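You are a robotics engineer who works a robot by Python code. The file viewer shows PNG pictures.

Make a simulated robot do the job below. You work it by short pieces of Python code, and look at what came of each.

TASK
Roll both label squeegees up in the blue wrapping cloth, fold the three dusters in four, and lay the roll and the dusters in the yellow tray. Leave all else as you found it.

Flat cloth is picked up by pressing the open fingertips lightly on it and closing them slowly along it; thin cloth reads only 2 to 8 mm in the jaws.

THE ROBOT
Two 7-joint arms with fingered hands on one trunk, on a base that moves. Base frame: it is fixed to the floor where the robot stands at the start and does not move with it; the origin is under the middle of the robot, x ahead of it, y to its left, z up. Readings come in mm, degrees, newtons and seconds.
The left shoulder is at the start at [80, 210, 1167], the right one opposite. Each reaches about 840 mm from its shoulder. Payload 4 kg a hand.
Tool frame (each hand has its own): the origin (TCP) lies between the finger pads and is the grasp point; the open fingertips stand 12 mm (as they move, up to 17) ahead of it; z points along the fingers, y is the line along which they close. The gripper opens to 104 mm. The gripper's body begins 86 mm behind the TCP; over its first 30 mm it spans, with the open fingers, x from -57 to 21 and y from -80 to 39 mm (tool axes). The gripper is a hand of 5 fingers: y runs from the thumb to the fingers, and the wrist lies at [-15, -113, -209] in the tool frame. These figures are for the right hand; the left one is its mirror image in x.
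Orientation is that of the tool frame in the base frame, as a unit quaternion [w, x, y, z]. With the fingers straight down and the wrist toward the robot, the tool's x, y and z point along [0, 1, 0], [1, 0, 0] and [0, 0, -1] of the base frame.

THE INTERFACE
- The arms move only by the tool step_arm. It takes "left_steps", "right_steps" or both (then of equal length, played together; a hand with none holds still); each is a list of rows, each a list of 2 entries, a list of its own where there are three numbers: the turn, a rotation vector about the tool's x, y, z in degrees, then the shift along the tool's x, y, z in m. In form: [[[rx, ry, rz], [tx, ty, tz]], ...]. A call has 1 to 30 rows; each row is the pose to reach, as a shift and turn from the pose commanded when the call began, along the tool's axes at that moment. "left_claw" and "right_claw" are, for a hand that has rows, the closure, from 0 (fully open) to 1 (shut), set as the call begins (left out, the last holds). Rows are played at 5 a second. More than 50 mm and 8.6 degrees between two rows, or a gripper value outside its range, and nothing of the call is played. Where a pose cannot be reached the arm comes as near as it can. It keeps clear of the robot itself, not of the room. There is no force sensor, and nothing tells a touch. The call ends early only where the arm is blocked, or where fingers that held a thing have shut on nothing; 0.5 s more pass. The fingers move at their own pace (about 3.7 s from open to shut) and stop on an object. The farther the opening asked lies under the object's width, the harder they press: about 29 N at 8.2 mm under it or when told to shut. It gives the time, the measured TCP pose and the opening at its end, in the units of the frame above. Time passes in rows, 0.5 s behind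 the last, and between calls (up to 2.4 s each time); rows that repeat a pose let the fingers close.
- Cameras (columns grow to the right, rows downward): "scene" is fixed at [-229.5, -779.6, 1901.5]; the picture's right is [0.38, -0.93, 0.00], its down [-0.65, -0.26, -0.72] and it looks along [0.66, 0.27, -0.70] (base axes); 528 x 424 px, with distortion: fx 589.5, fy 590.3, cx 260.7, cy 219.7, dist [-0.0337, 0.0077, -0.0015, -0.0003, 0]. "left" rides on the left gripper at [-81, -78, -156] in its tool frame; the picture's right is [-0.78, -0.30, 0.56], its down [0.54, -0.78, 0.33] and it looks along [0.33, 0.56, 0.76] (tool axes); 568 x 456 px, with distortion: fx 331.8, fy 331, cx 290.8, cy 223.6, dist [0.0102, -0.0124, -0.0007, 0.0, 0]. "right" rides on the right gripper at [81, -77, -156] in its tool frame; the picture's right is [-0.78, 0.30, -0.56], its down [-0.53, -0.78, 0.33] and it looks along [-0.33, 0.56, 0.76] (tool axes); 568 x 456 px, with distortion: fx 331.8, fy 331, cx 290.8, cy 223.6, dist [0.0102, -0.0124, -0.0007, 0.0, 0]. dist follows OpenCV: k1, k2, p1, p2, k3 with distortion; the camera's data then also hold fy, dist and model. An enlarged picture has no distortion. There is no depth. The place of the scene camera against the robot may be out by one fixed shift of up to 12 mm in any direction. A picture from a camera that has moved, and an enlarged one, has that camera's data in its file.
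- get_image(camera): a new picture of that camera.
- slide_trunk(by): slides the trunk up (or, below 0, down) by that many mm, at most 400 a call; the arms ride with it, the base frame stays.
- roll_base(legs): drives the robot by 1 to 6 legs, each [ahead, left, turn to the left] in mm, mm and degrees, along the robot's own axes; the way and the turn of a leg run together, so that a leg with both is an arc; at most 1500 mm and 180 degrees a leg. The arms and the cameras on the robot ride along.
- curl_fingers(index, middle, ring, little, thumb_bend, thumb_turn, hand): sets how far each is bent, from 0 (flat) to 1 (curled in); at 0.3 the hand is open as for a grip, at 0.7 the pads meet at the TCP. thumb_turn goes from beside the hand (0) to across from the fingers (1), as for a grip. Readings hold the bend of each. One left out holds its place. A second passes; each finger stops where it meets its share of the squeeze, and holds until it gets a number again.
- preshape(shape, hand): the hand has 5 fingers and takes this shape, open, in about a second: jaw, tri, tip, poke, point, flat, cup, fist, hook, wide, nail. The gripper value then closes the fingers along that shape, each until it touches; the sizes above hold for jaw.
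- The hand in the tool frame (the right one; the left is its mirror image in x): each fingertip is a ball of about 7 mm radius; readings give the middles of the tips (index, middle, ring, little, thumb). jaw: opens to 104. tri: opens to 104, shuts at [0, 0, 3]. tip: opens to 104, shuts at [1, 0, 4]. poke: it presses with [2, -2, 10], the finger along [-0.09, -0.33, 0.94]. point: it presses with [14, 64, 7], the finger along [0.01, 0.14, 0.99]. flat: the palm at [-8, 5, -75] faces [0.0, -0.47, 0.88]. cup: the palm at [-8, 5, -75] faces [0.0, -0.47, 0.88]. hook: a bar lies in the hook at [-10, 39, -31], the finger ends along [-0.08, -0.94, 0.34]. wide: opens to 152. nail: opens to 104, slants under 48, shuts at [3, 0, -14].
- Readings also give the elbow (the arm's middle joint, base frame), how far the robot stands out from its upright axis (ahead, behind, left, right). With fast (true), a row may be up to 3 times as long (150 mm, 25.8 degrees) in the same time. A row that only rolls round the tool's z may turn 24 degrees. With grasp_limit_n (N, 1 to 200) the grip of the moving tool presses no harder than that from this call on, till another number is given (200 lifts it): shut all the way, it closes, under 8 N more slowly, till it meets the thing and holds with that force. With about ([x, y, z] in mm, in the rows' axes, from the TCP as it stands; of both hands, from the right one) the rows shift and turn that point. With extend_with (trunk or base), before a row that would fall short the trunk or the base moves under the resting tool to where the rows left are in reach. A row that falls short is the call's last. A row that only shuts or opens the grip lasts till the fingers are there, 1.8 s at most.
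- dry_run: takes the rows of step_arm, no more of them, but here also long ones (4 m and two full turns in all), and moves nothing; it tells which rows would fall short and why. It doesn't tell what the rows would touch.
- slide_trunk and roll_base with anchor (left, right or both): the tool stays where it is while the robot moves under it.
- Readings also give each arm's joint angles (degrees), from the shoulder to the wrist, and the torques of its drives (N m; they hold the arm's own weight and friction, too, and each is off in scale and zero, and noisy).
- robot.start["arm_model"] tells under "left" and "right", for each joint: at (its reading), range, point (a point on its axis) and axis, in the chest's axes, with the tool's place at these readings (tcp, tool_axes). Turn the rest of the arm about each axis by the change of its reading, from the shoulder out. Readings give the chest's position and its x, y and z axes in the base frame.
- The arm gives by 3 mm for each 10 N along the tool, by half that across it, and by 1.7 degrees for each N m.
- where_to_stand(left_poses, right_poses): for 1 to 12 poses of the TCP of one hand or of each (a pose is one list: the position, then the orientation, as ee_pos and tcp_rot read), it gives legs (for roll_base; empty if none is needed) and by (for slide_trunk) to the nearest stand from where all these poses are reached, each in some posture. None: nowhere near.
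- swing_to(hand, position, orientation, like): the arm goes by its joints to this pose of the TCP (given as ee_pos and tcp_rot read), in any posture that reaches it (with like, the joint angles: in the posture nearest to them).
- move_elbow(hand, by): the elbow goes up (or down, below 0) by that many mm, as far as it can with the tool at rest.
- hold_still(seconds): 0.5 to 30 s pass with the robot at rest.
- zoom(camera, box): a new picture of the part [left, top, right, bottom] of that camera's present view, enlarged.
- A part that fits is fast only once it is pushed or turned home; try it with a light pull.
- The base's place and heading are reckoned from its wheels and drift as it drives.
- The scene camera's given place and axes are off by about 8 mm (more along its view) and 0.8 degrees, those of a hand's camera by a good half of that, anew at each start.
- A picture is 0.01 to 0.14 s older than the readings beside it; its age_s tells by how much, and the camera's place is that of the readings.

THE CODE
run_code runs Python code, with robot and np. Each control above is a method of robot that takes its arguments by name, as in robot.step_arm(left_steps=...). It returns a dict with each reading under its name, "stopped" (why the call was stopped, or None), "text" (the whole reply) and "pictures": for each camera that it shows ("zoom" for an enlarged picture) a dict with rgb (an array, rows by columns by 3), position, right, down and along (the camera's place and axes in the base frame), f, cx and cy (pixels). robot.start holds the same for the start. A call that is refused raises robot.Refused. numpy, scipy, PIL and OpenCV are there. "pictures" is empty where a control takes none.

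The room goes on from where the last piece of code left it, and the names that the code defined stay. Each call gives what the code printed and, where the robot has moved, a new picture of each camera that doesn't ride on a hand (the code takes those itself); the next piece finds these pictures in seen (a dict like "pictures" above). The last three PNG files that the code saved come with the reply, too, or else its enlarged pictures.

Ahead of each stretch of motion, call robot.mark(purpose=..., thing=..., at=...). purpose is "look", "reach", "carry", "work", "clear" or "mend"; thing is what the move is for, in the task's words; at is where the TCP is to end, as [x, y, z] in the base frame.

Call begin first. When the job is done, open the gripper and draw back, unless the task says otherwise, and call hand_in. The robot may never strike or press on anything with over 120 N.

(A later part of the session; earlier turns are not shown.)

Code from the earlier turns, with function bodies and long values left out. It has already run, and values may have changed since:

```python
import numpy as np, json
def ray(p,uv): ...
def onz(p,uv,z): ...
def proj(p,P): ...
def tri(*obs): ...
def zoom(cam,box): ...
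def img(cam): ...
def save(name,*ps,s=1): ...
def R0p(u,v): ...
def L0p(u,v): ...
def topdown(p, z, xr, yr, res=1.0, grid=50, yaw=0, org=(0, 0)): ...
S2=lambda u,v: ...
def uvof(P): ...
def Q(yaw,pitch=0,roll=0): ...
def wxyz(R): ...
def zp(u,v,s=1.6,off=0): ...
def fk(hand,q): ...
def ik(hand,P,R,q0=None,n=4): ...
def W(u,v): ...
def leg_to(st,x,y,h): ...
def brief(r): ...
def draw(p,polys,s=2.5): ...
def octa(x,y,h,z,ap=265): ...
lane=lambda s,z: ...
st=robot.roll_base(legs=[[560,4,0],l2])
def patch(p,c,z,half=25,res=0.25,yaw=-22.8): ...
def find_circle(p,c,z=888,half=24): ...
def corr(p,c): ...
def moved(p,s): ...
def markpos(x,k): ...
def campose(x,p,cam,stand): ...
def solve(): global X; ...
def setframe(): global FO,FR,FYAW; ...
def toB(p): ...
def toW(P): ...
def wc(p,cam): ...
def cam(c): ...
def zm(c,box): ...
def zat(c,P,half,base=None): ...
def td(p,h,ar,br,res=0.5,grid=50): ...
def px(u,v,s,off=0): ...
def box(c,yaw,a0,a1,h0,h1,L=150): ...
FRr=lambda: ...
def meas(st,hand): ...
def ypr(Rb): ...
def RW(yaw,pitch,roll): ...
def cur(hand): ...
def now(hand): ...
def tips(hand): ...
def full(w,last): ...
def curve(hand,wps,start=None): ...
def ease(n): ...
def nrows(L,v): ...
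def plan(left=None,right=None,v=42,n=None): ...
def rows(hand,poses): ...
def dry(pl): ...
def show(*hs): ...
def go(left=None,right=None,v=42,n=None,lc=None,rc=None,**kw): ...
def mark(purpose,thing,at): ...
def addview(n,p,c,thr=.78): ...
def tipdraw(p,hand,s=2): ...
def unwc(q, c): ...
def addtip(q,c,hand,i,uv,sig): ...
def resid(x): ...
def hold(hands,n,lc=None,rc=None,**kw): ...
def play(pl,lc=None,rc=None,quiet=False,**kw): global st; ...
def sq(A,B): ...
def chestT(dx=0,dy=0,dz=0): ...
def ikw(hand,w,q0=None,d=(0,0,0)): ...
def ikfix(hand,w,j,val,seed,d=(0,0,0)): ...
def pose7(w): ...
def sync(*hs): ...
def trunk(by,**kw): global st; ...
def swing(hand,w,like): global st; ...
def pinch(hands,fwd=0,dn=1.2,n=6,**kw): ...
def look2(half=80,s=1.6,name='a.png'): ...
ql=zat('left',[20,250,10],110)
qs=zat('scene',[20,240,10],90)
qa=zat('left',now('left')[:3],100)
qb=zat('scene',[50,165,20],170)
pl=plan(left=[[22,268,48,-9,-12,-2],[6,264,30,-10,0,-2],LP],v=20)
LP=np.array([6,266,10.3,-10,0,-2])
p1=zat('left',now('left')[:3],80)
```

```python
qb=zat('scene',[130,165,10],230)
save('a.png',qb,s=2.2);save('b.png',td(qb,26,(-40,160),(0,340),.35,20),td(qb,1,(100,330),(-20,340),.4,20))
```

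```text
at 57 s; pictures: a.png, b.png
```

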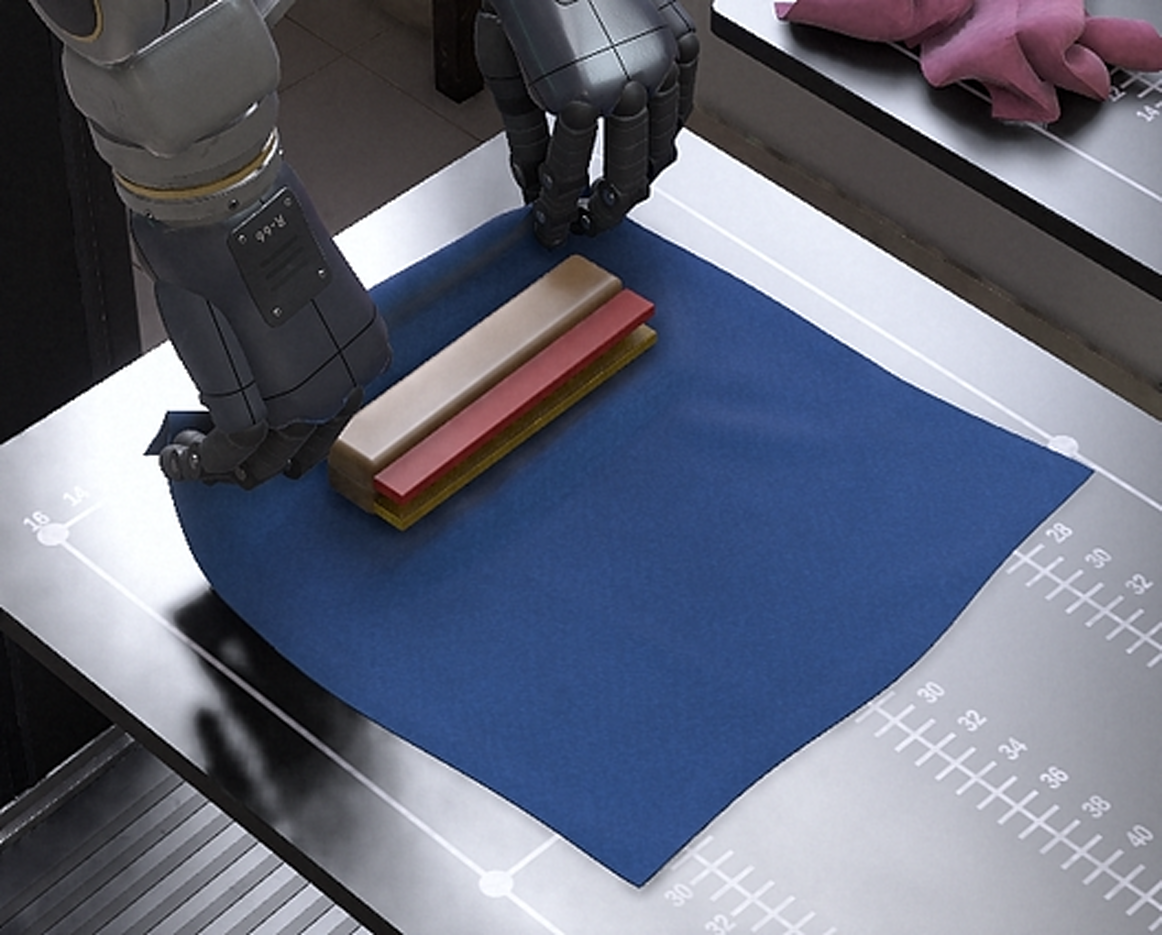

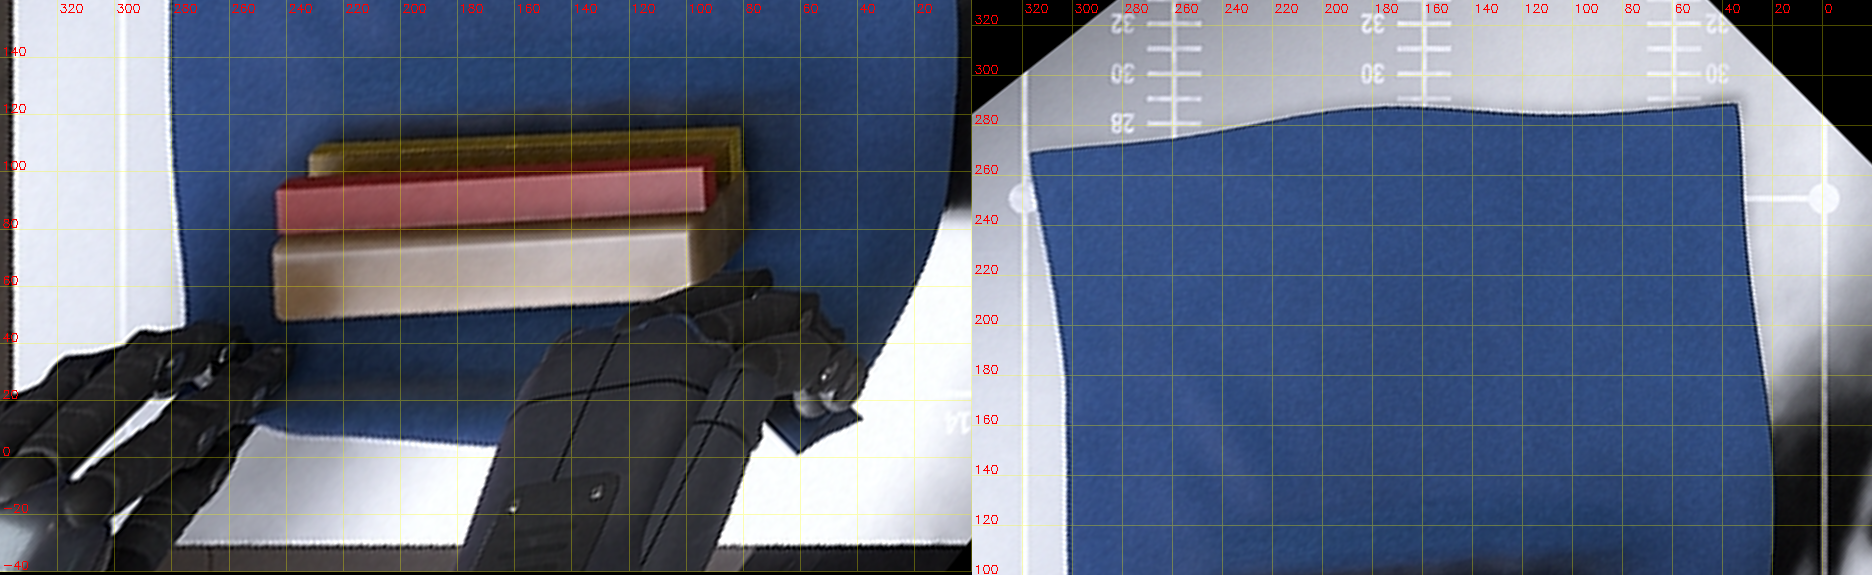

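```python
mark('work','blue wrapping cloth',[68,284,42])
pl=plan(left=[[14,268,24,-9,-5,-2],[26,275,40,-7,-16,-3],[45,281,49,-4,-30,-3],[66,284,43,0,-44,-3]],right=[[50,62,54,7,-30,3],[62,61,53,7,-36,3],[80,60,45,6,-44,3]],v=20)
if 'short' not in dry(pl)['text']:
    play(pl)
    save('a.png',img('left'),img('right'),s=1.6);save('b.png',zat('scene',[70,165,20],170),s=2)
```

```text
every row is in reach
left fingertips at the last pose, as now bent (base frame): [[866.0, -372.0, 919.0], [880.0, -377.0, 921.0], [897.0, -383.0, 925.0], [907.0, -398.0, 931.0], [875.0, -366.0, 929.0]]
right fingertips at the last pose, as now bent (base frame): [[665.0, -305.0, 922.0], [648.0, -300.0, 922.0], [632.0, -296.0, 926.0], [614.0, -301.0, 934.0], [661.0, -296.0, 931.0]]
t=60.3 left now [ 65.6 281.4  44.   -0.3 -44.2  -3.3] err [-0.4 -2.6  1. ] open 0.0
t=60.3 right now [ 79.9  62.2  45.2   6.1 -43.9   3.3] err [-0.1  2.2  0.2] open 0.0
at 60 s; pictures: scene, a.png, b.png
```

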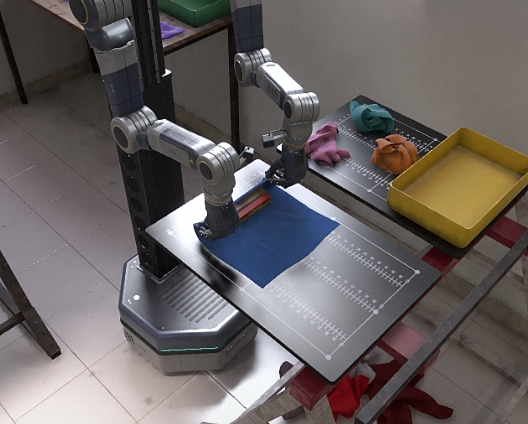

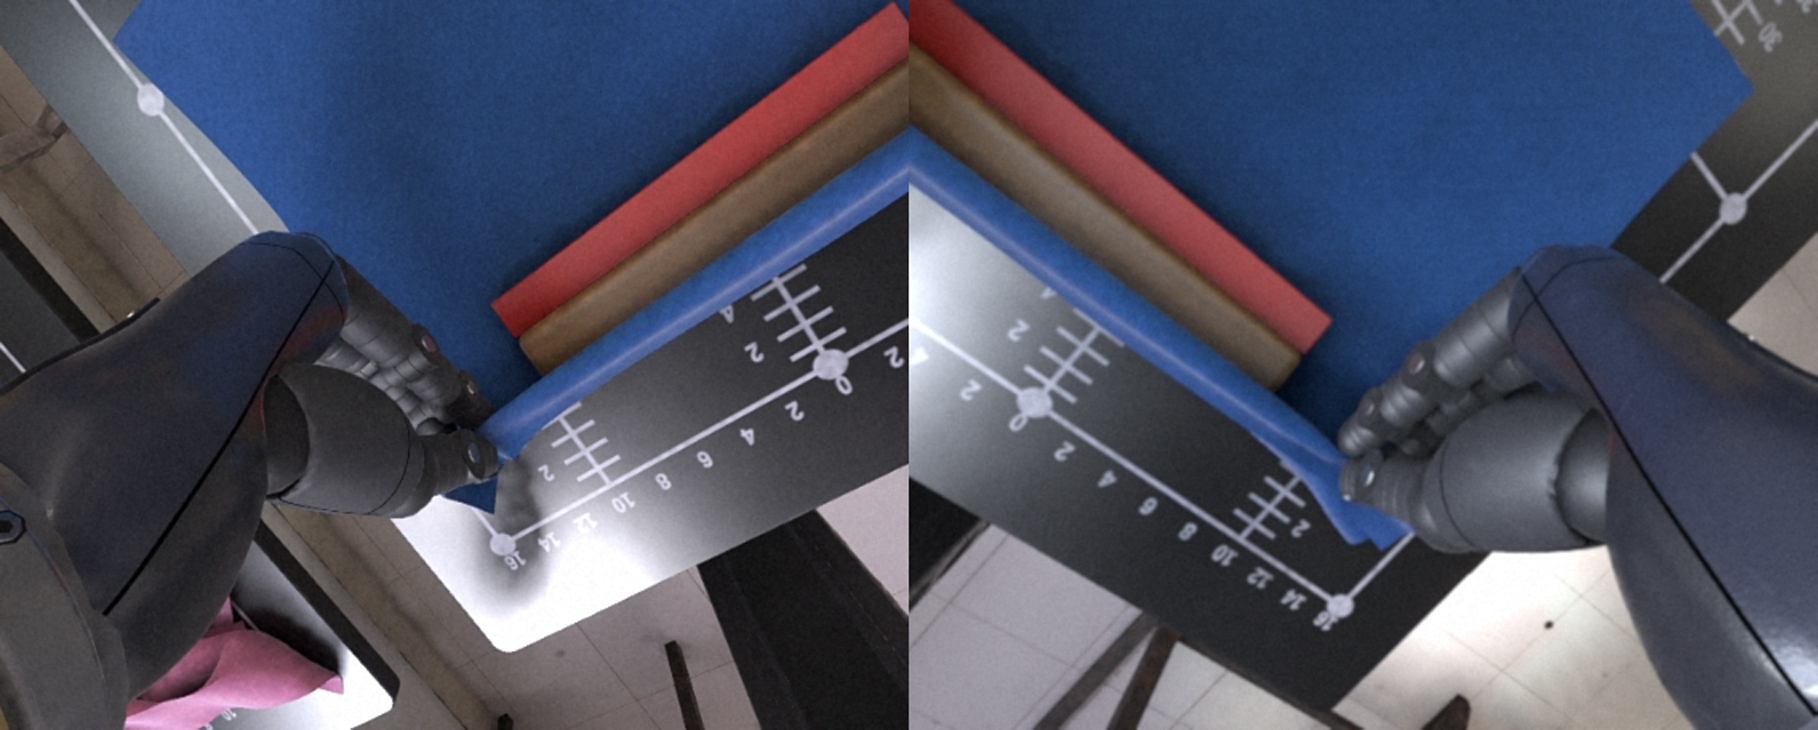

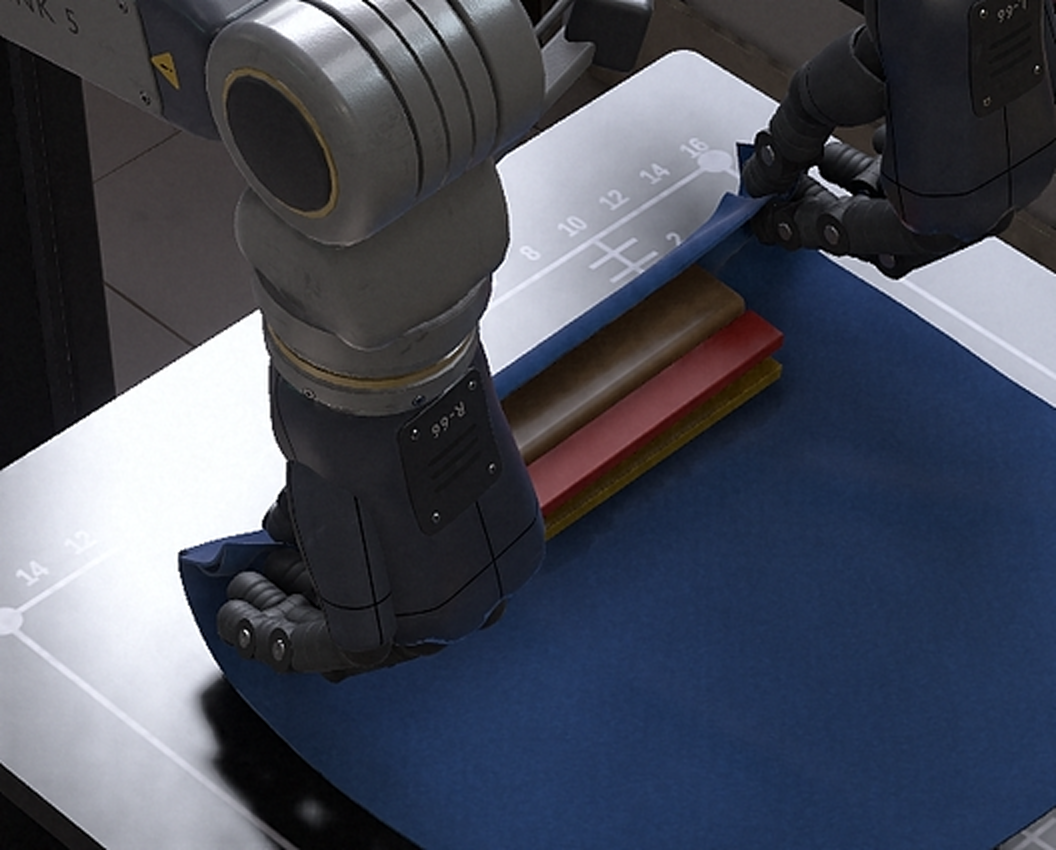

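```python
mark('work','blue wrapping cloth',[88,64,35])
go(left=[[70,278,39,1,-47,-3],[74,277,35,1,-48,-3]],right=[[85,64,40,5,-47,3],[88,65,35,5,-48,3]],v=8)
p1=zat('scene',[70,165,20],170)
cl,cr=cur('left'),cur('right')
pl=plan(left=[[100,277,35],[128,277,40,1,-45,-3],[160,279,62,0,-35,-3]],right=[[114,65,35],[140,65,40,5,-45,3],[172,65,62,6,-35,3]],v=18)
pl={'left':np.vstack([cl,cl,pl['left']]),'right':np.vstack([cr,cr,pl['right']])}
mark('clear','blue wrapping cloth',[172,65,62])
play(pl,lc=0.8,rc=0.8)
save('a.png',img('left'),img('right'),s=1.6);save('b.png',p1,zat('scene',[70,165,20],170),s=1.8)
```

```text
t=61.4 left now [ 74.4 276.8  34.8   1.  -48.1  -3. ] err [ 0.4 -0.2 -0.2] open 0.0
t=61.4 right now [ 88.6  65.4  35.6   5.  -48.    2.9] err [0.6 0.4 0.6] open 0.0
t=64.4 left now [159.8 278.8  62.   -0.  -35.   -2.9] err [-0.2 -0.2 -0. ] open 22.1
t=64.4 right now [171.7  65.   62.3   6.1 -35.2   3.2] err [-0.3  0.   0.3] open 22.7
at 64 s; pictures: scene, a.png, b.png
```

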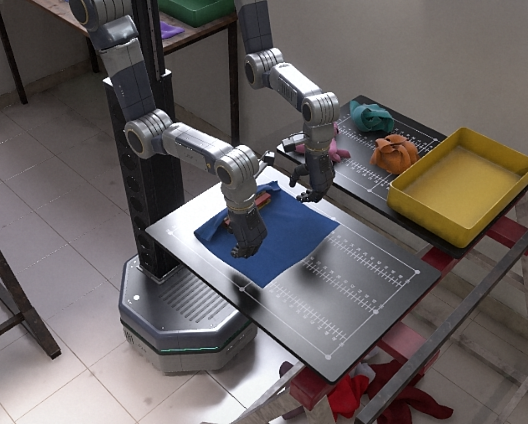

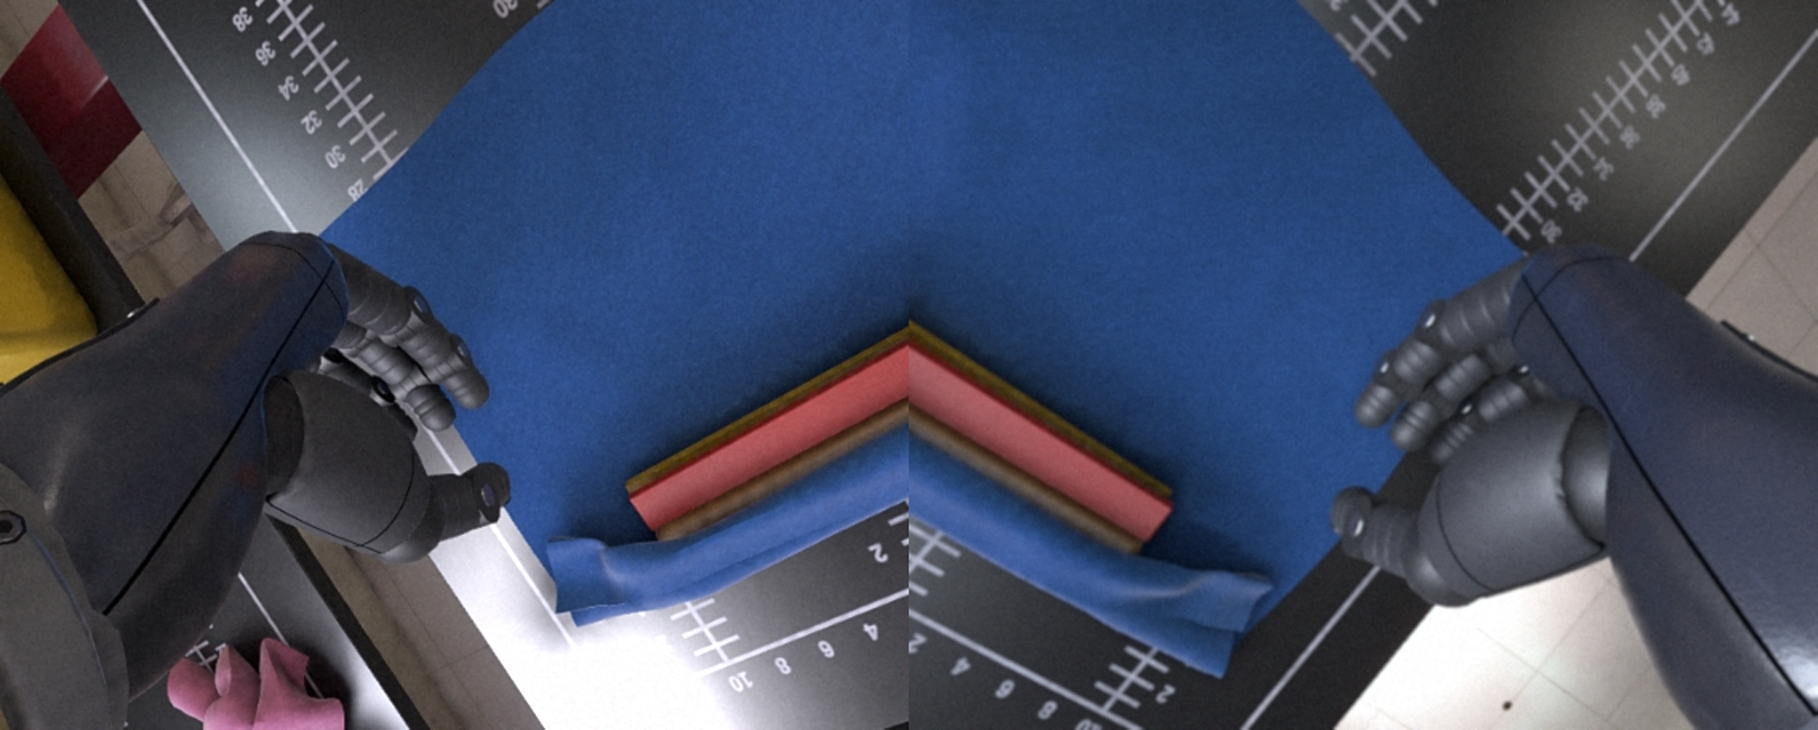

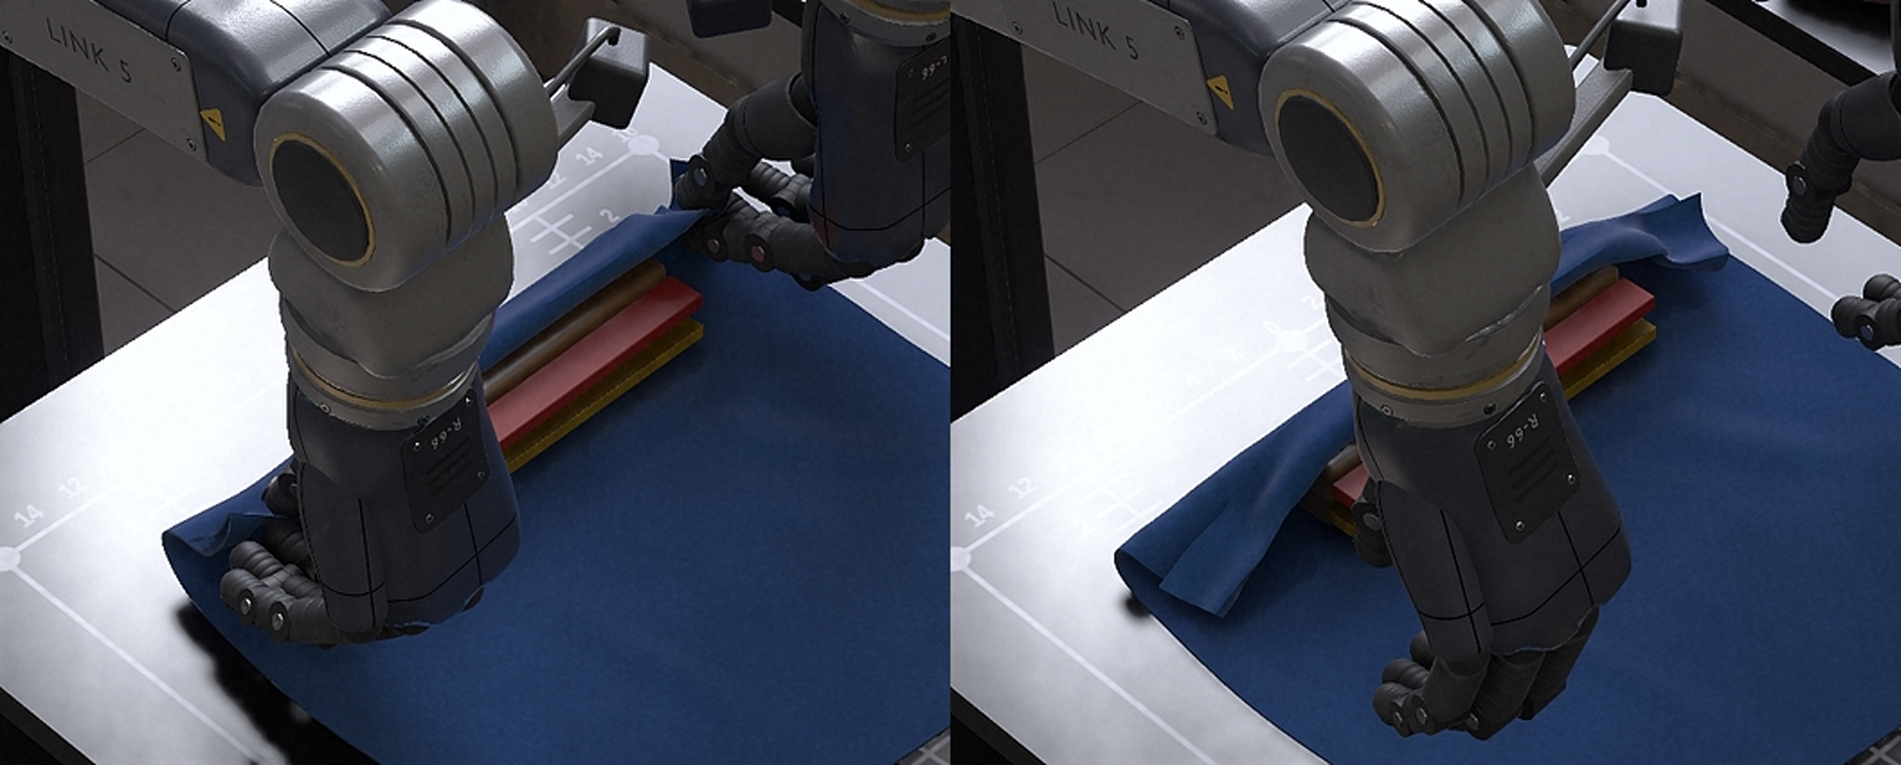

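```python
ql=zat('left',[65,220,25],100);qr=zat('right',[70,100,25],100)
save('a.png',ql,qr,s=1.7)
qs1=zat('scene',[60,270,20],60);qs2=zat('scene',[60,50,20],60);save('b.png',qs1,qs2,s=1.7)
save('c.png',td(ql,36,(0,140),(150,330),.25,20),td(qr,36,(0,140),(0,180),.25,20))
```

```text
at 64 s; pictures: a.png, b.png, c.png
```

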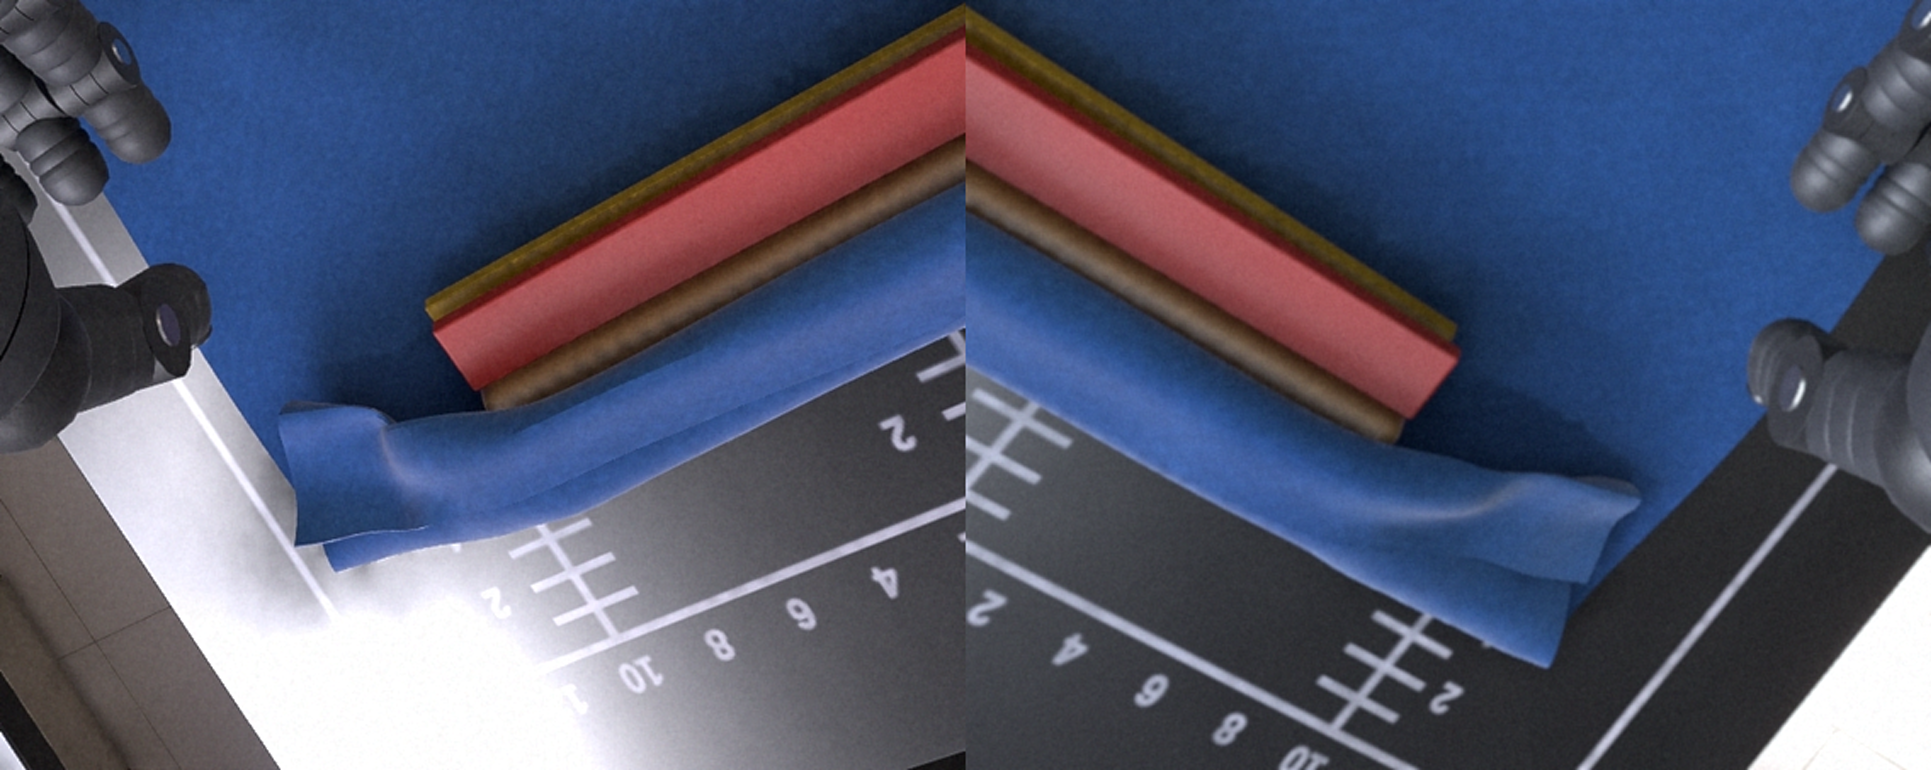

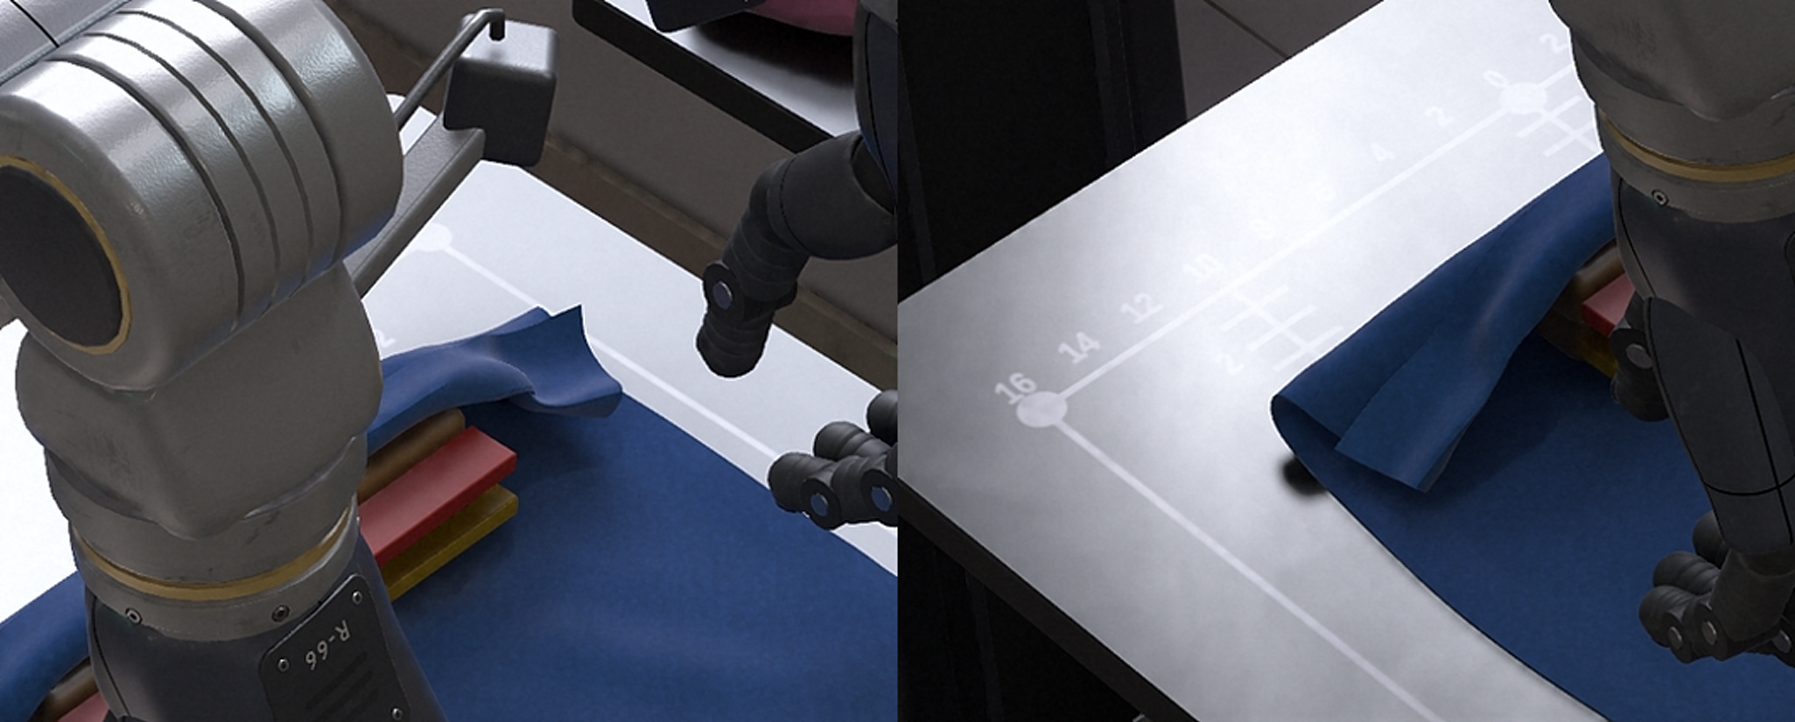

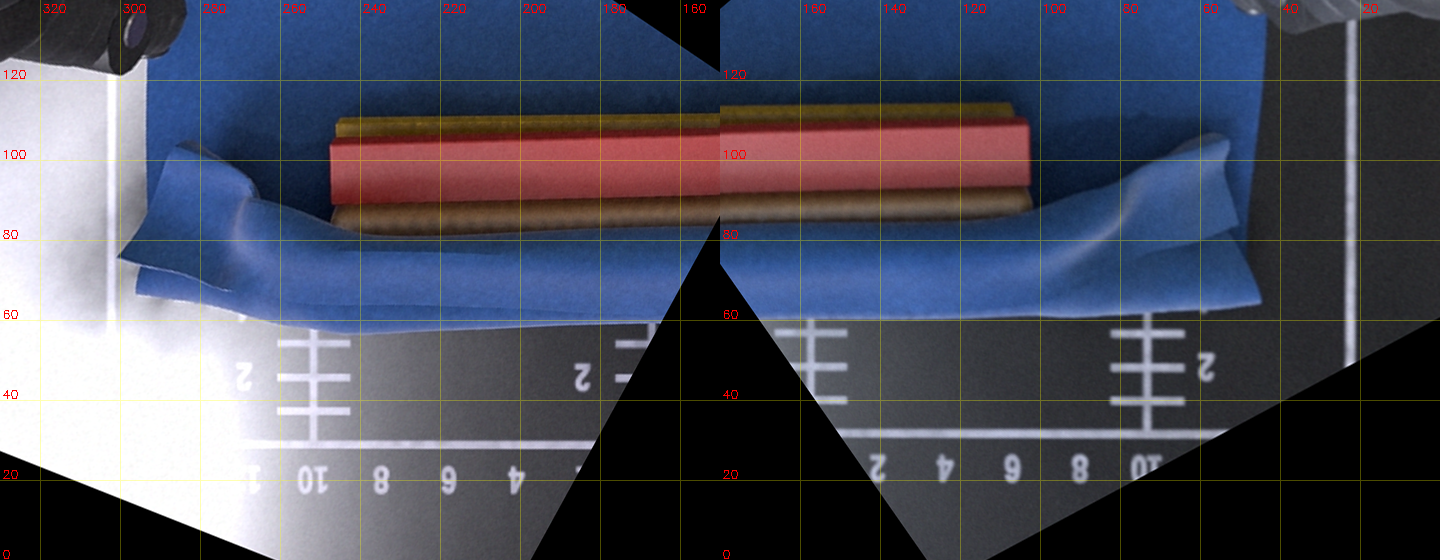

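```python
for n,a_,b_ in[('L corner',(297,545),(581,305)),('L fold',(281,407),(622,392)),('L loop',(337,571),(540,307))]:
    print(n,tri((ql,px(*a_,1.7)),(qs1,px(*b_,1.7))))
for n,a_,b_ in[('R corner',(1586,582),(1338,445)),('R fold',(1637,490),(1427,491)),('R loop',(1551,667),(1275,397))]:
    print(n,tri((qr,px(*a_,1.7,965.6)),(qs2,px(*b_,1.7,897.6))))
print(tri((ql,px(433,323,1.7)),(qs1,px(515,452,1.7))),tri((ql,px(427,303,1.7)),(qs1,px(517,497,1.7))))
print(ql['position'],qr['position'])
save('a.png',zat('left',[70,280,25],35),zat('right',[80,55,25],35),s=1.7)
```

```text
L corner (array([ 71.2, 304.2,  27.1]), [0.1, 0.1])
L fold (array([100.1, 289.4,  23.8]), [0.1, 0.1])
L loop (array([ 57.4, 303.1,  19. ]), [0.4, 0.4])
R corner (array([68.6, 37.9,  8.1]), [0.6, 0.6])
R fold (array([94.4, 43.1,  7.8]), [0.1, 0.1])
R loop (array([50.7, 33.9, 14.7]), [0.6, 0.6])
(array([103.1, 246.9,  31.4]), [0.8, 0.8]) (array([101.8, 249. ,  14. ]), [0.3, 0.3])
[183.1 207.5 241.4] [189.7 137.9 232.7]
at 64 s; pictures: a.png
```

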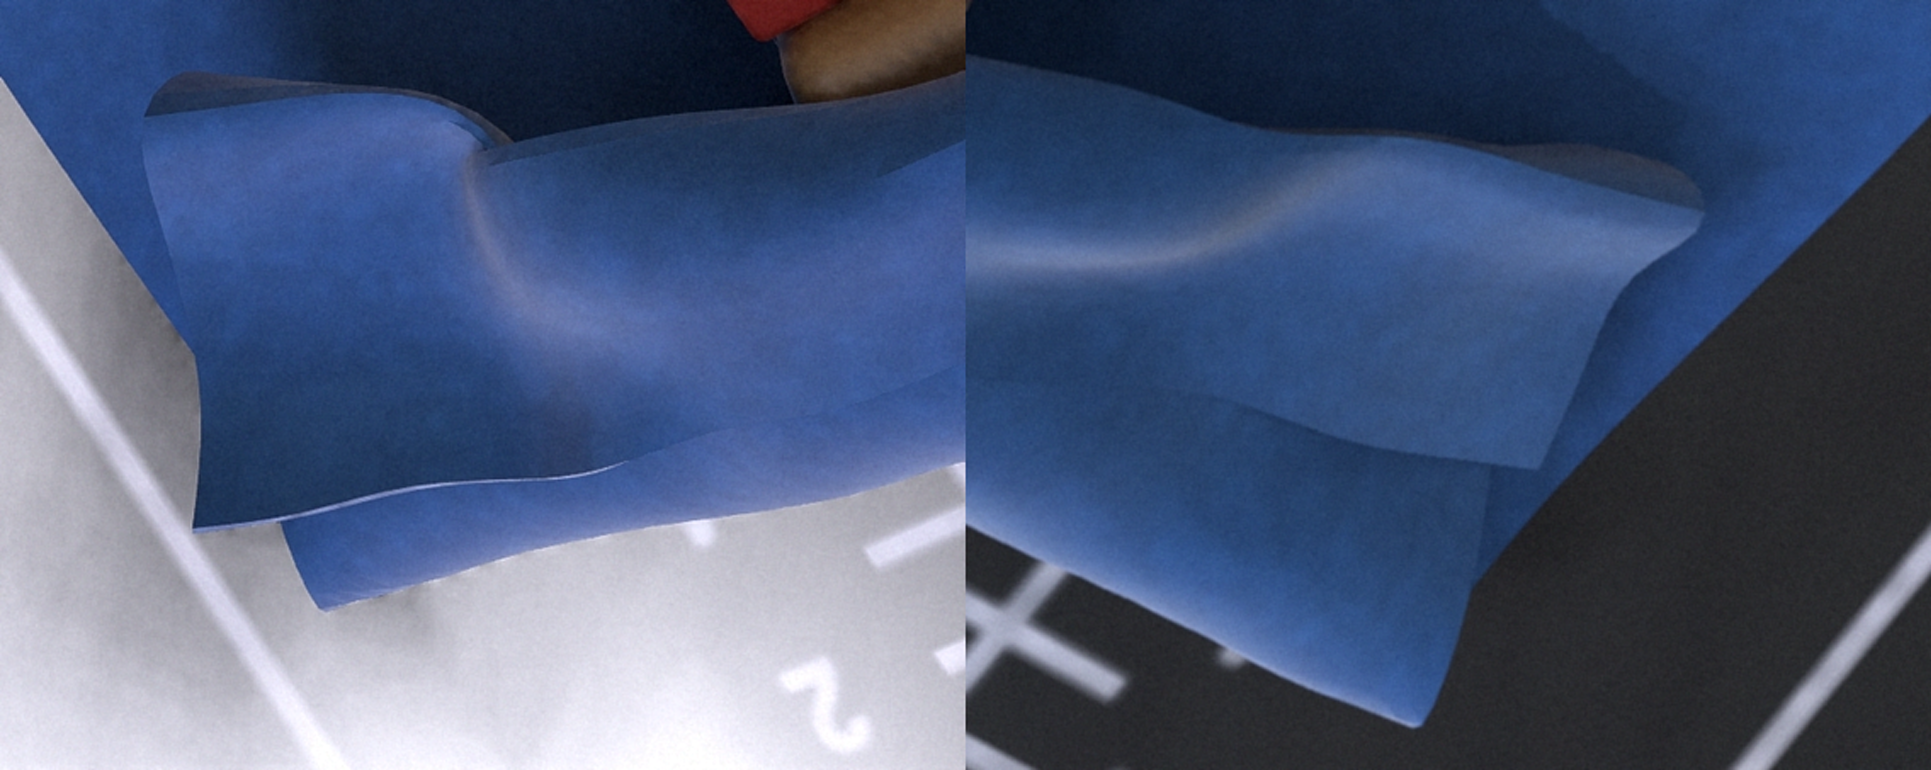

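```python
addview('L4',img('left'),'left');addview('R4',img('right'),'right')
def at_tip(P,yaw,pitch,roll,off):
    "TCP pose that puts the tool point off at P"
    return np.r_[np.array(P,float)-RW(yaw,pitch,roll).apply(off),yaw,pitch,roll]
TH=[0,-25,2.6]
w1=at_tip([54,294,45],-10,30,0,TH);w2=at_tip([54,294,17],-10,30,0,TH);w3=at_tip([80,294,16],-10,30,0,TH)
pl=plan(left=[[125,286,80,-5,-5,-1],w1,w2],v=36);print(len(pl['left']),w2)
dry(plan(left=[[125,286,80,-5,-5,-1],w1,w2,w3],n=30))
```

```text
14 [ 74.  290.5  31.8 -10.   30.    0. ]
every row is in reach
left fingertips at the last pose, as now bent (base frame): [[850.0, -419.0, 919.0], [865.0, -427.0, 919.0], [880.0, -435.0, 923.0], [894.0, -439.0, 934.0], [872.0, -395.0, 902.0]]
at 64 s; pictures: scene
```

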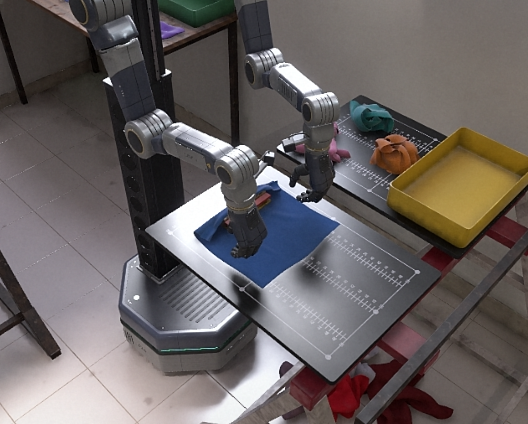

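```python
mark('mend','blue wrapping cloth',w2)
play(pl,lc=0.67);print(tips('left'))
save('a.png',zat('left',tips('left')[4]+[15,-5,0],60),zat('scene',[65,280,20],60),s=1.7)
```

```text
t=67.8 left now [ 74.  290.6  31.5  -9.8  30.   -0.1] err [-0.1  0.1 -0.3] open 34.2
[[ 94.9 280.8  40.4]
 [ 98.4 296.7  40.4]
 [ 99.9 314.6  44.1]
 [ 98.4 329.3  55. ]
 [ 54.5 294.1  16.3]]
at 68 s; pictures: scene, a.png
```

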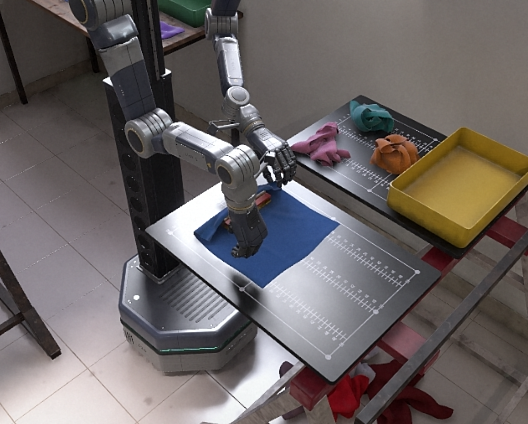

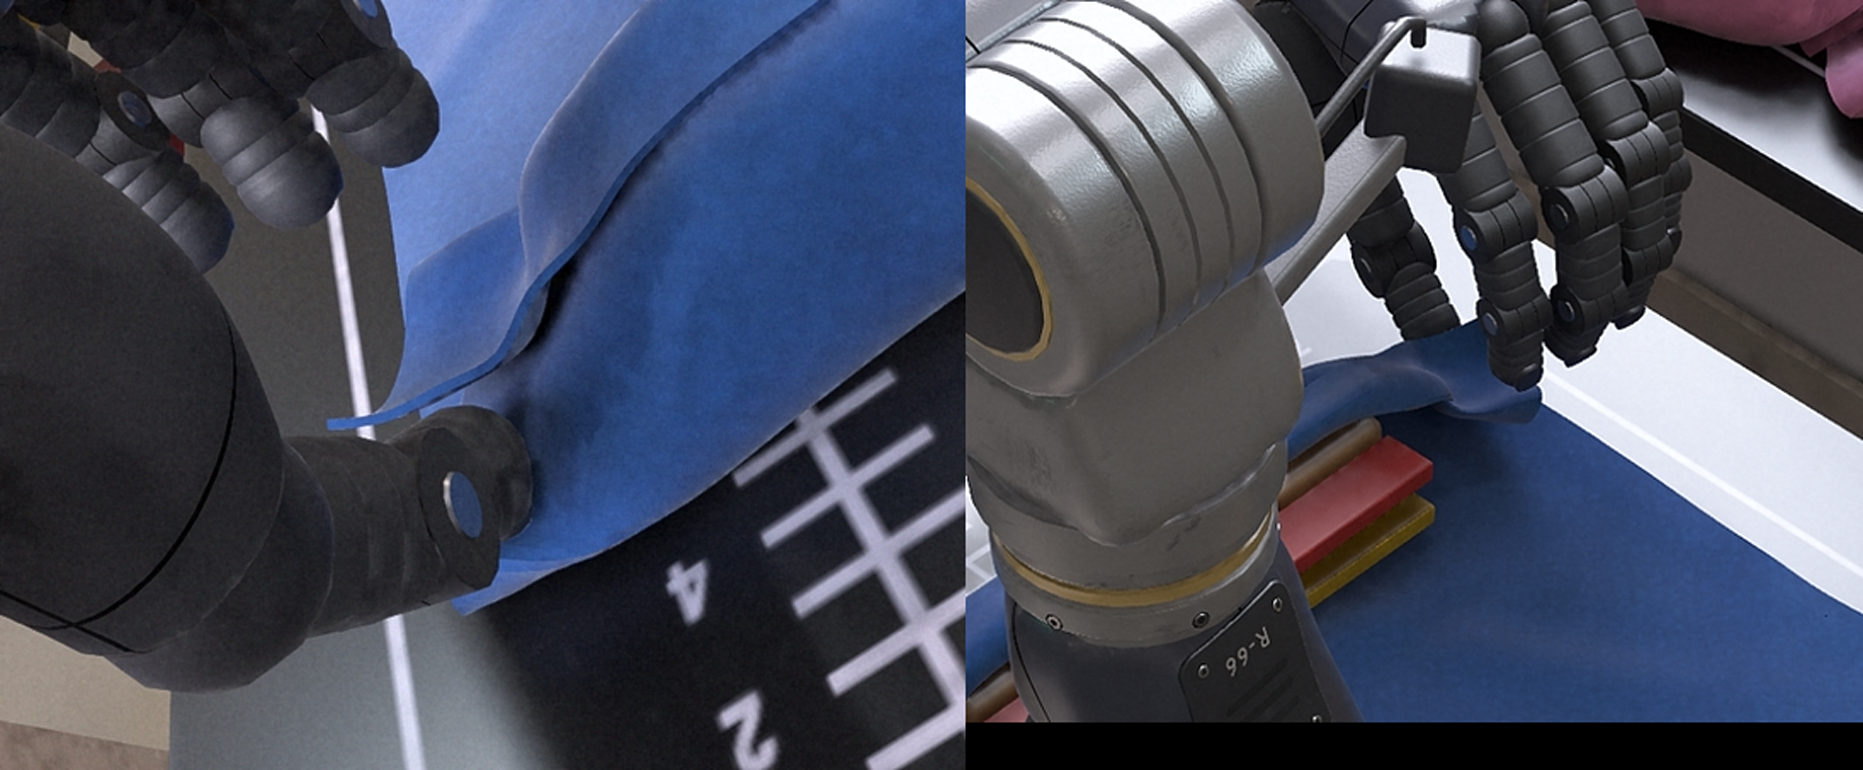

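```python
w3=at_tip([72,294,16],-10,30,0,TH);w4=at_tip([82,293,25],-10,28,0,TH)
mark('mend','blue wrapping cloth',w4)
go(left=[w3,w4],v=9)
save('a.png',zat('left',tips('left')[4]+[15,-5,0],60),zat('scene',[85,280,25],60),s=1.7)
```

```text
t=69.4 left now [102.9 289.5  38.7  -9.8  28.1  -0.1] err [ 0.4  0.1 -0.4] open 34.2
at 69 s; pictures: scene, a.png
```

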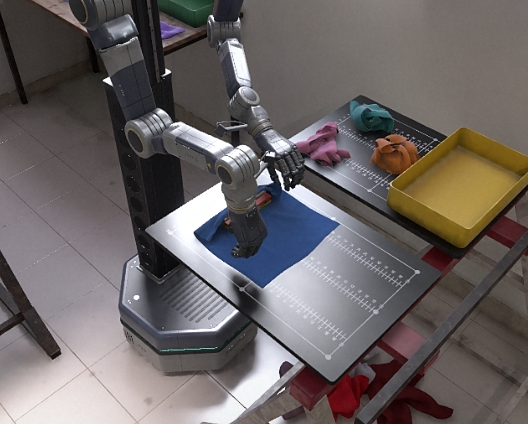

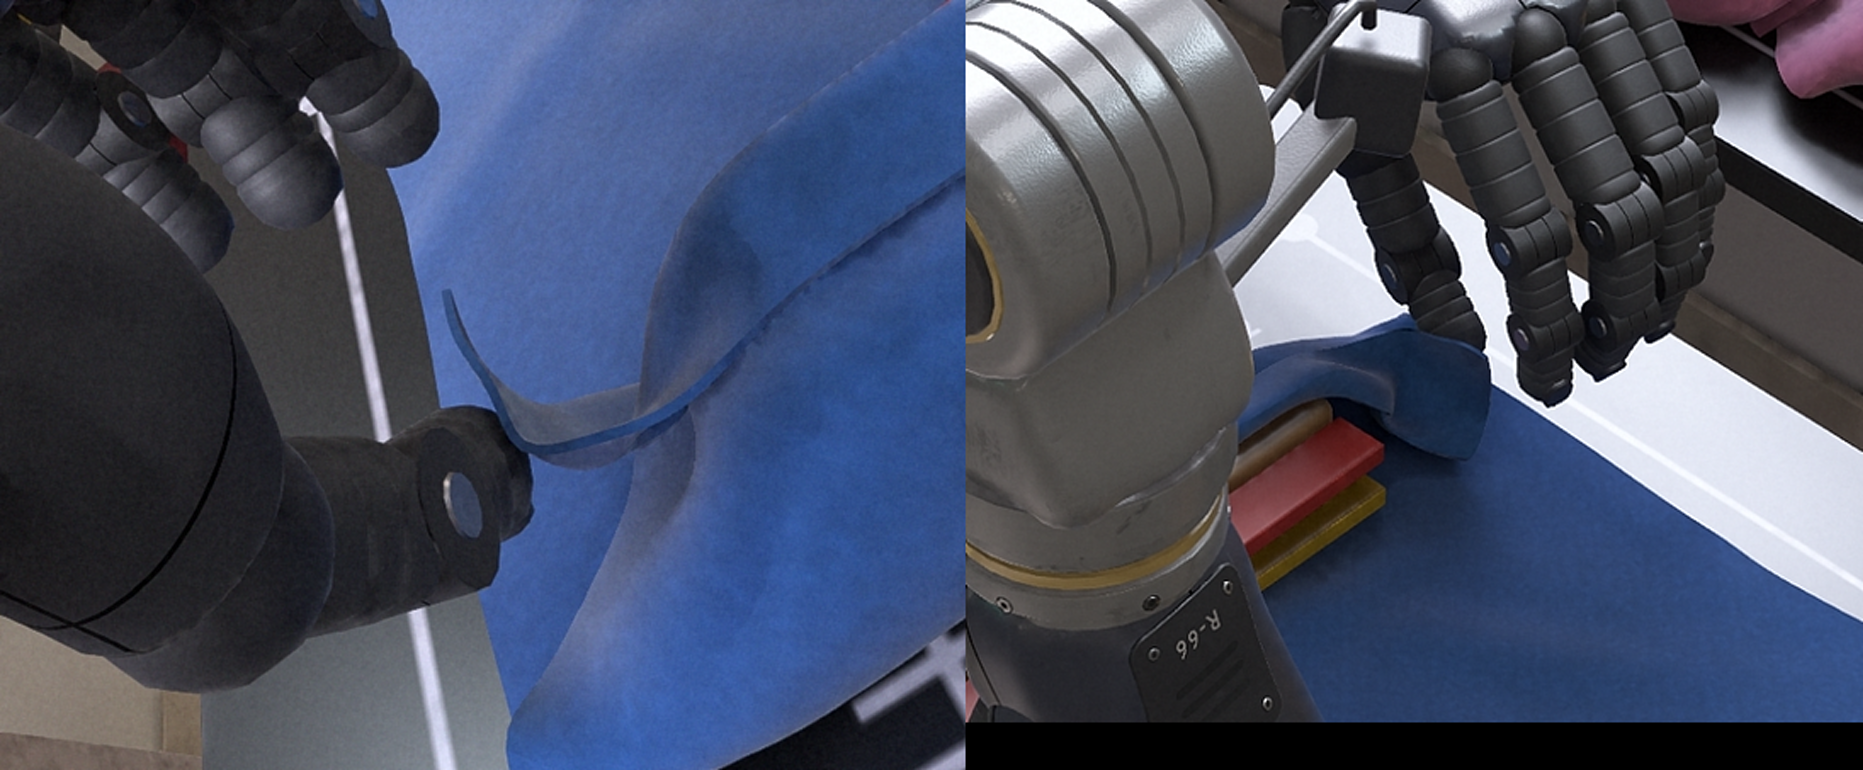

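```python
ql=zat('left',tips('left')[4]+[15,-5,0],60);qs=zat('scene',[85,280,25],60)
def epi(pa,uv,pb,hs):
    return [np.round(proj(pb,onz(pa,uv,h))[0]*1.7+[965.6,0]) for h in hs]
for uv in[(447,290),(480,370),(530,448),(640,425),(740,355)]:
    print(uv,[(h,onz(ql,px(*uv,1.7),h).round().tolist(),e.tolist()) for h,e in zip((20,28,36),epi(ql,px(*uv,1.7),qs,(20,28,36)))])
print(tips('left'))
save('a.png',zat('right',[85,270,25],60),zat('scene',[88,282,22],30),s=1.7)
```

```text
(447, 290) [(20, [127.0, 291.0, 20.0], [1569.0, 438.0]), (28, [115.0, 288.0, 28.0], [1526.0, 399.0]), (36, [103.0, 284.0, 36.0], [1483.0, 361.0])]
(480, 370) [(20, [107.0, 290.0, 20.0], [1509.0, 404.0]), (28, [96.0, 286.0, 28.0], [1470.0, 368.0]), (36, [86.0, 283.0, 36.0], [1430.0, 332.0])]
(530, 448) [(20, [89.0, 287.0, 20.0], [1448.0, 377.0]), (28, [79.0, 283.0, 28.0], [1413.0, 343.0]), (36, [70.0, 280.0, 36.0], [1378.0, 309.0])]
(640, 425) [(20, [81.0, 273.0, 20.0], [1389.0, 388.0]), (28, [72.0, 270.0, 28.0], [1358.0, 353.0]), (36, [63.0, 268.0, 36.0], [1326.0, 318.0])]
(740, 355) [(20, [81.0, 258.0, 20.0], [1351.0, 414.0]), (28, [72.0, 257.0, 28.0], [1322.0, 377.0]), (36, [63.0, 255.0, 36.0], [1293.0, 340.0])]
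[[124.2 279.7  46.9]
 [127.7 295.6  46.8]
 [129.2 313.5  50.6]
 [128.1 328.1  61.5]
 [ 83.  293.1  24.2]]
at 69 s; pictures: a.png
```

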